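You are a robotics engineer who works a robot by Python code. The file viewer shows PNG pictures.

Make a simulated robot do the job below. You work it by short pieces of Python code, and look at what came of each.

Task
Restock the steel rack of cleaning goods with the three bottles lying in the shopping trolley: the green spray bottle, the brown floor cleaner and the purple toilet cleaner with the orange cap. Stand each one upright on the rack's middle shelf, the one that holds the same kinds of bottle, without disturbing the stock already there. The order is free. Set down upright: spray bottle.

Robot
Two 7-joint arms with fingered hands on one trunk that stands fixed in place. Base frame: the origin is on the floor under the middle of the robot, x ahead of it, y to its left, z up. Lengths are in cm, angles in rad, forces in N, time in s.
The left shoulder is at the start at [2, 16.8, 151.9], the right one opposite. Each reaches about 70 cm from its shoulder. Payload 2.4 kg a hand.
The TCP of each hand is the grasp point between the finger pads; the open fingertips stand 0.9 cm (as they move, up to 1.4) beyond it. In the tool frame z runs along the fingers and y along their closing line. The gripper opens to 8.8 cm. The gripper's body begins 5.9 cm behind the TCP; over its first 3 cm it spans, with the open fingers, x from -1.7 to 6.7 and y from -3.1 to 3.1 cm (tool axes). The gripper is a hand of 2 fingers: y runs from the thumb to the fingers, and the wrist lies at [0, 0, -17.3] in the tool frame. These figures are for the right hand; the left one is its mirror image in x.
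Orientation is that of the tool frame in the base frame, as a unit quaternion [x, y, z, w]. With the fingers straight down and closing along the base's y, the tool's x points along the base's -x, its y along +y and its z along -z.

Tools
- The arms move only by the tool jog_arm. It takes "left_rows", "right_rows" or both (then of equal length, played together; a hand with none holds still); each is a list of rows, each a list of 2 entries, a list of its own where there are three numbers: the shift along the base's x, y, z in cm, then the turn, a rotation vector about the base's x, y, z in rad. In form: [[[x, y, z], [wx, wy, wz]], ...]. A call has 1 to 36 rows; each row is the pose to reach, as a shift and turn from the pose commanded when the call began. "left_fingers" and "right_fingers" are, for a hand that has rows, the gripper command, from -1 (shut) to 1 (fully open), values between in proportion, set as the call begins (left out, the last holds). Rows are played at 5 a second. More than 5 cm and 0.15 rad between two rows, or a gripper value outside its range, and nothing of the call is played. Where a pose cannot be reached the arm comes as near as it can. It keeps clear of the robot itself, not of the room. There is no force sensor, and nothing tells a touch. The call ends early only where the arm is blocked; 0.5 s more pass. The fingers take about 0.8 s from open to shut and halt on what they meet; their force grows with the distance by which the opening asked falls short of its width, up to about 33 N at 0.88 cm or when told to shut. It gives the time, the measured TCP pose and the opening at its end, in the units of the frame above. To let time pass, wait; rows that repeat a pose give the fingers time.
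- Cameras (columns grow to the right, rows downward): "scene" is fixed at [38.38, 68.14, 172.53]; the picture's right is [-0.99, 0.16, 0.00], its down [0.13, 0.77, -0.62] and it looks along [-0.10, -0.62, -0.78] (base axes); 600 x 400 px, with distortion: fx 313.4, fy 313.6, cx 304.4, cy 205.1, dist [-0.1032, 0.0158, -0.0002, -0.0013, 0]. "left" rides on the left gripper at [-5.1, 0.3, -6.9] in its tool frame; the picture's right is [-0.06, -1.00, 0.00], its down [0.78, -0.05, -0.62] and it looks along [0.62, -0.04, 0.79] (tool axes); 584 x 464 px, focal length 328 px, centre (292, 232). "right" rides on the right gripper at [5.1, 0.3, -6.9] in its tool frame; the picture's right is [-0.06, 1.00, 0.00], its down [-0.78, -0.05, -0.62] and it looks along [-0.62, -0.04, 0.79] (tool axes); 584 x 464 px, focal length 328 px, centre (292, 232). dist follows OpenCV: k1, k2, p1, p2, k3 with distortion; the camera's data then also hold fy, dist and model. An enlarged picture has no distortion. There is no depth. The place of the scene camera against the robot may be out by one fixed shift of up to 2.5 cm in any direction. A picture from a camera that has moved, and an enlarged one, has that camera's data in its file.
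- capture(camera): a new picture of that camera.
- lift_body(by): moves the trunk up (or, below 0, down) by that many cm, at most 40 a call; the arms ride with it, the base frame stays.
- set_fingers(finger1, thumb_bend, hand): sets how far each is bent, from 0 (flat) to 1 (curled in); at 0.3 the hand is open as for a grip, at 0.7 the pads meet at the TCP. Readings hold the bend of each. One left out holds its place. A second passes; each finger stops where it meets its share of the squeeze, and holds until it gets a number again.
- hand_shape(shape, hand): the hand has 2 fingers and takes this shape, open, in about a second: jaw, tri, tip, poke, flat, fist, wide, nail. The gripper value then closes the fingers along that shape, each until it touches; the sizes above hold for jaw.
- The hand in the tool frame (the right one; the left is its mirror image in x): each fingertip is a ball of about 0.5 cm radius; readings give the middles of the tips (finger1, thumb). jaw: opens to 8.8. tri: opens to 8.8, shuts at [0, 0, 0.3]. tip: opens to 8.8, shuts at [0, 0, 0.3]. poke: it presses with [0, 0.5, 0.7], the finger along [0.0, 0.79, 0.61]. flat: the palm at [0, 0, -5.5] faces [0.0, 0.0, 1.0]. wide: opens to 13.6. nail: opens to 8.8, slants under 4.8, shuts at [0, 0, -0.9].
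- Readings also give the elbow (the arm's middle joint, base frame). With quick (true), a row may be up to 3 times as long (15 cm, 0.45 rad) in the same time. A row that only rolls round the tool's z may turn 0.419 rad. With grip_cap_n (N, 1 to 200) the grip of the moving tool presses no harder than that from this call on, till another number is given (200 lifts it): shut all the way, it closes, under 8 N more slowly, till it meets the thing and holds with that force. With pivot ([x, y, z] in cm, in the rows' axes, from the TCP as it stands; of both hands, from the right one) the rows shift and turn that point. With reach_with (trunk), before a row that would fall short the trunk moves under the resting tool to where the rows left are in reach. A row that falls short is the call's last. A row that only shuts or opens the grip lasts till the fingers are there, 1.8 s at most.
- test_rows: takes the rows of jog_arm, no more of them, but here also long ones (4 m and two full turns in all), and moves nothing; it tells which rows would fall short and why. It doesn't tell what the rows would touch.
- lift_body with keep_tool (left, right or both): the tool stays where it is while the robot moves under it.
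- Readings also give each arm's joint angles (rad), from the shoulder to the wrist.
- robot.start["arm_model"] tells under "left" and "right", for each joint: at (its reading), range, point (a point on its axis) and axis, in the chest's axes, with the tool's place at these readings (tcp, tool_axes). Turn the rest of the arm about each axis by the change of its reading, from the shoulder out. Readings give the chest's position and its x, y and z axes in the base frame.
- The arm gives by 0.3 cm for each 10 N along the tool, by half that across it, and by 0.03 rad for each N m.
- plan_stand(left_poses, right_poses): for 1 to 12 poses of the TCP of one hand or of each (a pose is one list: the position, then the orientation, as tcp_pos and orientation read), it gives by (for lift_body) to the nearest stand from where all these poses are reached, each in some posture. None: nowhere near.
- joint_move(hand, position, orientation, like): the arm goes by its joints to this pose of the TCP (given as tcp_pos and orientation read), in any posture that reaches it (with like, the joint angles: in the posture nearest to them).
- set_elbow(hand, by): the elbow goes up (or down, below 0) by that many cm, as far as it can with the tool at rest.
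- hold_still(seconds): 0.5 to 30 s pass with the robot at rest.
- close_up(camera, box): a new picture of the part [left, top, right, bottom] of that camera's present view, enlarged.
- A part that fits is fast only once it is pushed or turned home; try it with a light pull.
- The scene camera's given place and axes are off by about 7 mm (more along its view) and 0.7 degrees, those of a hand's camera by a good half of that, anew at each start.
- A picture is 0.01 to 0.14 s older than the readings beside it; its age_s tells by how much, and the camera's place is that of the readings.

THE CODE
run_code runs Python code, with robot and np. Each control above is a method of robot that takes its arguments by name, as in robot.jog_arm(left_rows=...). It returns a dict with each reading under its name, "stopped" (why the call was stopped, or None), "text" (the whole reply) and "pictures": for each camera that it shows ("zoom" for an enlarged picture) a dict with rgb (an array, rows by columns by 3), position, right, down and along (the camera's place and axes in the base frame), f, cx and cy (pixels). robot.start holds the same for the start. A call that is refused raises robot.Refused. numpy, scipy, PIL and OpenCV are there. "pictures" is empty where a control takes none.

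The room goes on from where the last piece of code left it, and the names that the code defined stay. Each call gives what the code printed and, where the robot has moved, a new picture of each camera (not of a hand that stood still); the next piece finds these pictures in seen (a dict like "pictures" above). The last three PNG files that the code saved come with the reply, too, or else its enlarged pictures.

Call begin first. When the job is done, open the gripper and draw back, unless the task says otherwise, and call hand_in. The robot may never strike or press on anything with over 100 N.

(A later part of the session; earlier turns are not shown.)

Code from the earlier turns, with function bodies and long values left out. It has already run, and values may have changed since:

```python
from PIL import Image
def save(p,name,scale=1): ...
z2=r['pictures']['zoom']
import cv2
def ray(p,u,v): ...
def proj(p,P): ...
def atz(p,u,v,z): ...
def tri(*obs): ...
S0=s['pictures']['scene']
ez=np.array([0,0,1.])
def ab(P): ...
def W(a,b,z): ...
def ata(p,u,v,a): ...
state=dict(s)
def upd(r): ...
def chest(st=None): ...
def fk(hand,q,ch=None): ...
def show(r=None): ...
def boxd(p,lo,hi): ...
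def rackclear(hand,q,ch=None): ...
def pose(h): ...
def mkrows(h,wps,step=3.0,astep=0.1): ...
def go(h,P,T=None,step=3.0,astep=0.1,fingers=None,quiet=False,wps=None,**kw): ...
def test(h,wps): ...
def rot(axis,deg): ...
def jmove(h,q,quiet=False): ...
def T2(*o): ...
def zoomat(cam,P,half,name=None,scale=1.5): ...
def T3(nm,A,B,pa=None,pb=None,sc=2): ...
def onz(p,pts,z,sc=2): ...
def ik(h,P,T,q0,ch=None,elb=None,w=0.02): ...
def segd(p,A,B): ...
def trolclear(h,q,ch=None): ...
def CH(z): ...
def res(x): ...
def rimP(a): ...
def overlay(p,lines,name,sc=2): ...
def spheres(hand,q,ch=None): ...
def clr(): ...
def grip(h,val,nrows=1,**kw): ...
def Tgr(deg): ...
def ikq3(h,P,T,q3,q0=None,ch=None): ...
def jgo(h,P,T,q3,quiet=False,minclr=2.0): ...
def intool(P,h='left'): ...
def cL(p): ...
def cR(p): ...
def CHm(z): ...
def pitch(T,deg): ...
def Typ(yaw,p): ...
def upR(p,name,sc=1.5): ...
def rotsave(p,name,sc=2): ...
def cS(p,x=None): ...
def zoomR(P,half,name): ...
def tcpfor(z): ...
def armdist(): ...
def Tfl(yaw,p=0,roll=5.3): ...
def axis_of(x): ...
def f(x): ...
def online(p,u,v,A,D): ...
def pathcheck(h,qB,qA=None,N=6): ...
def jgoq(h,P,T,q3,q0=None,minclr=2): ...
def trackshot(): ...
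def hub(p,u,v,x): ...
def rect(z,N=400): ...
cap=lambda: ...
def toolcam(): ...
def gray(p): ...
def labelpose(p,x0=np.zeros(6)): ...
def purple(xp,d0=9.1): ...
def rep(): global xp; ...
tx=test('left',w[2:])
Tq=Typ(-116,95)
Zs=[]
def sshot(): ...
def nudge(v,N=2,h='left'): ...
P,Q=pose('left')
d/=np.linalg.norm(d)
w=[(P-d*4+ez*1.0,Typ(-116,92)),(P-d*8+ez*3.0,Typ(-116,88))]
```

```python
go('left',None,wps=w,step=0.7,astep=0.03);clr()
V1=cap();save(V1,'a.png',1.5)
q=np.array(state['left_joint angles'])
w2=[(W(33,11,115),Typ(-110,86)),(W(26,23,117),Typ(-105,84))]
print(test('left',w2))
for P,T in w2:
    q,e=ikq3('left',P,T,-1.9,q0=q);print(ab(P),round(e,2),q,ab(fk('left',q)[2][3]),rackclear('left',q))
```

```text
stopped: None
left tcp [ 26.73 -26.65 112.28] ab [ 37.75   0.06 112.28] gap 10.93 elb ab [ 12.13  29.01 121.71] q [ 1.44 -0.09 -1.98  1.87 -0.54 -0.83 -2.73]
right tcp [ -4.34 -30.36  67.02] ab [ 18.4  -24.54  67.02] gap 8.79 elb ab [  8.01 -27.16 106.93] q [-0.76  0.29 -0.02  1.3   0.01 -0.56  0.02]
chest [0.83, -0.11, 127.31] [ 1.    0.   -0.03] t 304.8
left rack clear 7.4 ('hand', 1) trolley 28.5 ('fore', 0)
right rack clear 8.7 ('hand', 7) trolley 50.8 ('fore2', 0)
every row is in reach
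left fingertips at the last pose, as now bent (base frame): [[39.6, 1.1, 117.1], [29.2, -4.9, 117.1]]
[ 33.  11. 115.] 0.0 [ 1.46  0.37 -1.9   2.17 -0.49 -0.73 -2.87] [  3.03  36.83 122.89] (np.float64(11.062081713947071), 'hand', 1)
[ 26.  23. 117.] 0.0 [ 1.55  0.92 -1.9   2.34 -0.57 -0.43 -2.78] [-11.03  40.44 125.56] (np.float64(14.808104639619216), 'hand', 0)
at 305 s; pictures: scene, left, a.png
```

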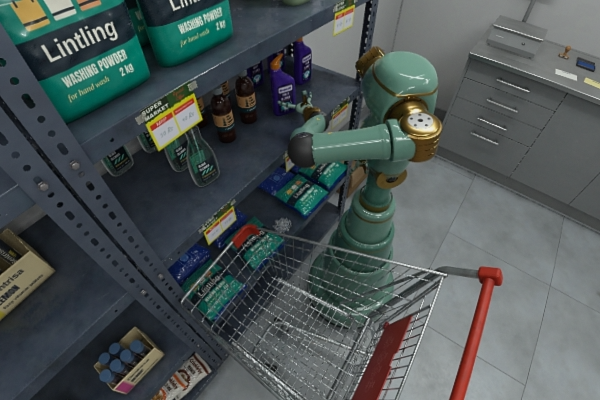

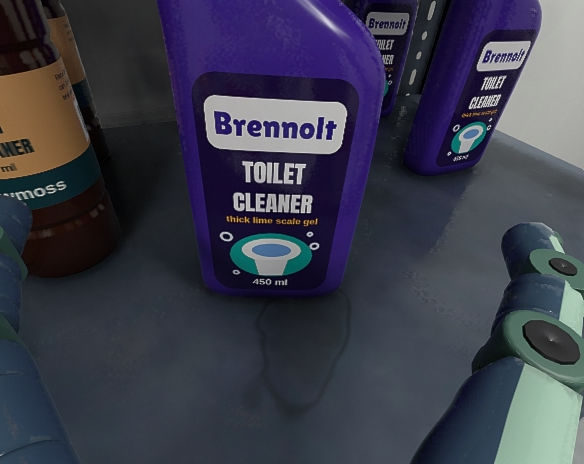

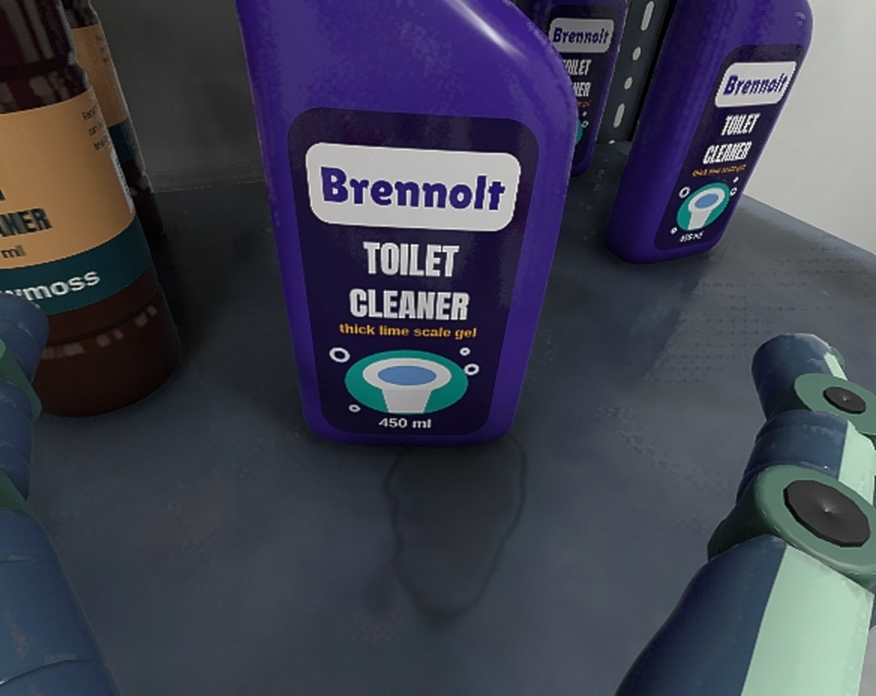

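```python
go('left',None,wps=w2,step=1.5,astep=0.04);clr()
V2=cap()
w3=[(W(16,42,120),Typ(-100,86))]
tx=test('left',w3);print(tx)
go('left',None,wps=w3,step=2,astep=0.05,fingers=1);clr()
upd(robot.hold_still(seconds=3))
save(V2,'a.png',1.5)
zf=robot.close_up(camera='scene',box=[80,10,380,210])['pictures']['zoom']
Image.fromarray(np.vstack([z2['rgb'],zf['rgb']]).astype(np.uint8)).resize((900,1188),Image.LANCZOS).save('b.png')
Sf=robot.capture(camera='scene')['pictures']['scene']
df=np.abs(cv2.GaussianBlur(Sf['rgb'].astype(np.float32),(0,0),1)-cv2.GaussianBlur(S0['rgb'].astype(np.float32),(0,0),1)).max(2)
Image.fromarray(np.clip(df*4,0,255).astype(np.uint8)).resize((1200,800)).save('c.png')
print('trolley handle shift',atz(S0,487,273,106)-atz(Sf,489,275,106))
```

```text
stopped: None
left tcp [ 34.65  -2.12 117.31] ab [ 26.    23.   117.31] gap 10.93 elb ab [ -9.58  41.06 128.94] q [ 1.77  0.85 -2.14  2.37 -0.73 -0.55 -2.54]
right tcp [ -4.25 -30.34  67.06] ab [ 18.45 -24.46  67.06] gap 8.79 elb ab [  7.5  -27.26 106.8 ] q [-0.76  0.29 -0.02  1.31  0.01 -0.57  0.02]
chest [0.96, 0.03, 127.11] [ 1.    0.   -0.03] t 309.2
left rack clear 14.7 ('hand', 0) trolley 25.9 ('fore2', 0)
right rack clear 8.6 ('hand', 7) trolley 50.7 ('fore2', 0)
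every row is in reach
left fingertips at the last pose, as now bent (base frame): [[45.7, 22.0, 119.8], [35.8, 15.2, 119.8]]
stopped: None
left tcp [ 40.79  18.24 119.84] ab [ 15.95  41.74 119.84] gap 13.63 elb ab [-23.86  37.36 128.93] q [ 2.14  1.39 -2.39  2.   -2.68 -0.43 -0.57]
right tcp [ -4.28 -30.29  67.08] ab [ 18.39 -24.44  67.08] gap 8.79 elb ab [  7.5  -27.26 106.8 ] q [-0.76  0.29 -0.02  1.31  0.01 -0.57  0.02]
chest [0.82, 0.13, 127.03] [ 1.    0.   -0.03] t 312.5
left rack clear 16.3 ('hand', 2) trolley 22.2 ('upper', 4)
right rack clear 8.7 ('hand', 7) trolley 50.7 ('fore2', 0)
trolley handle shift [ 0.23 -0.59  0.  ]
at 315 s; pictures: scene, left, a.png, b.png, c.png
```

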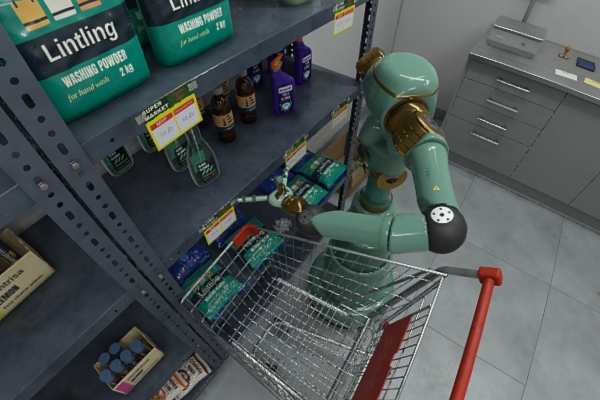

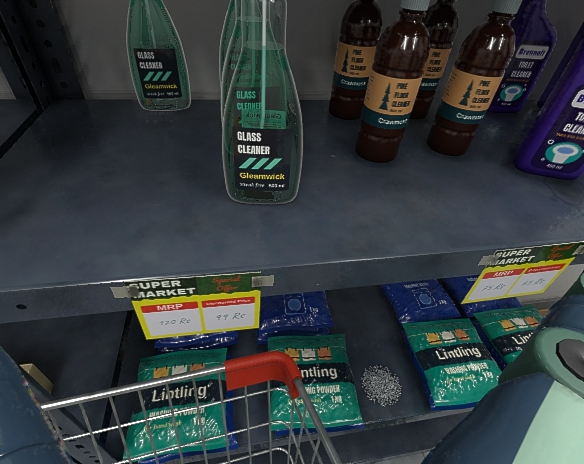

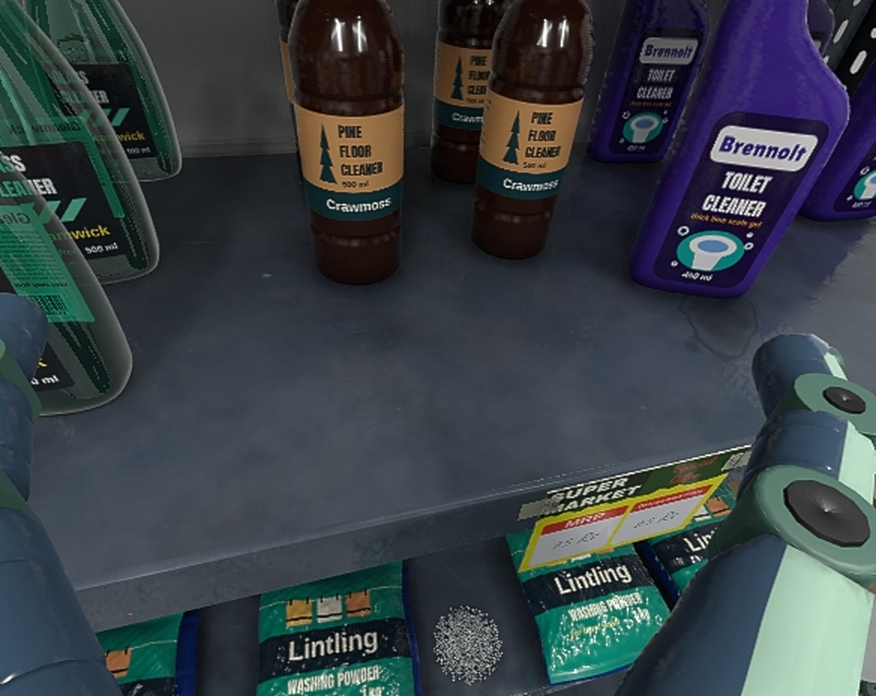

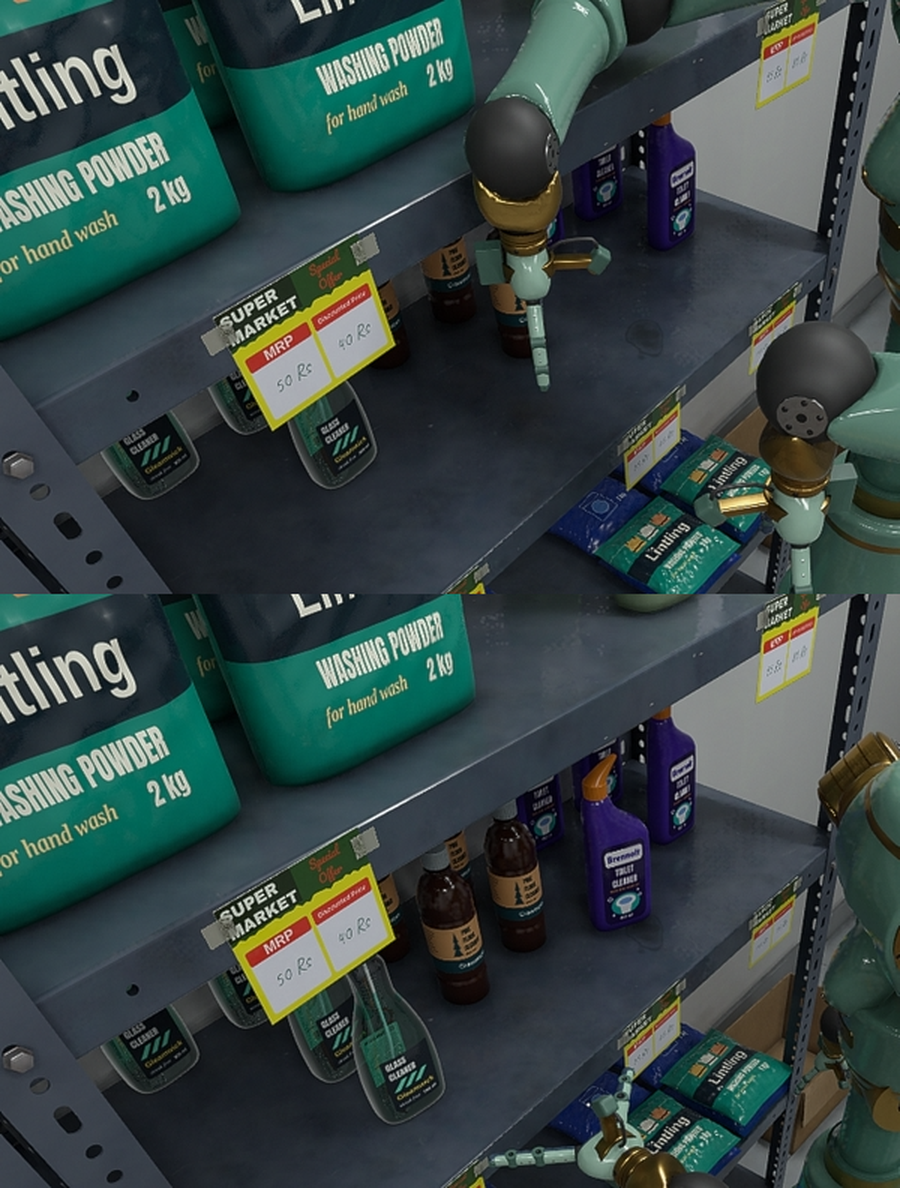

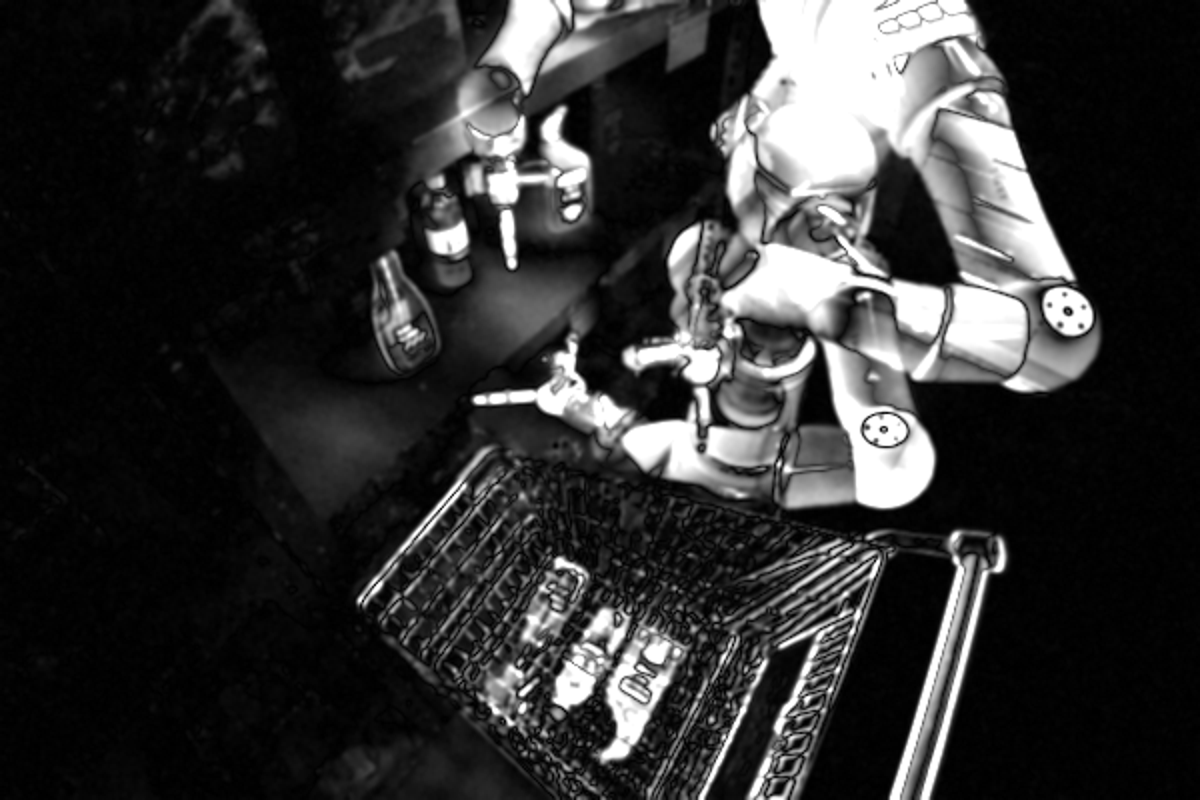

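Request:
hand_in()

```text
Handed in.
```

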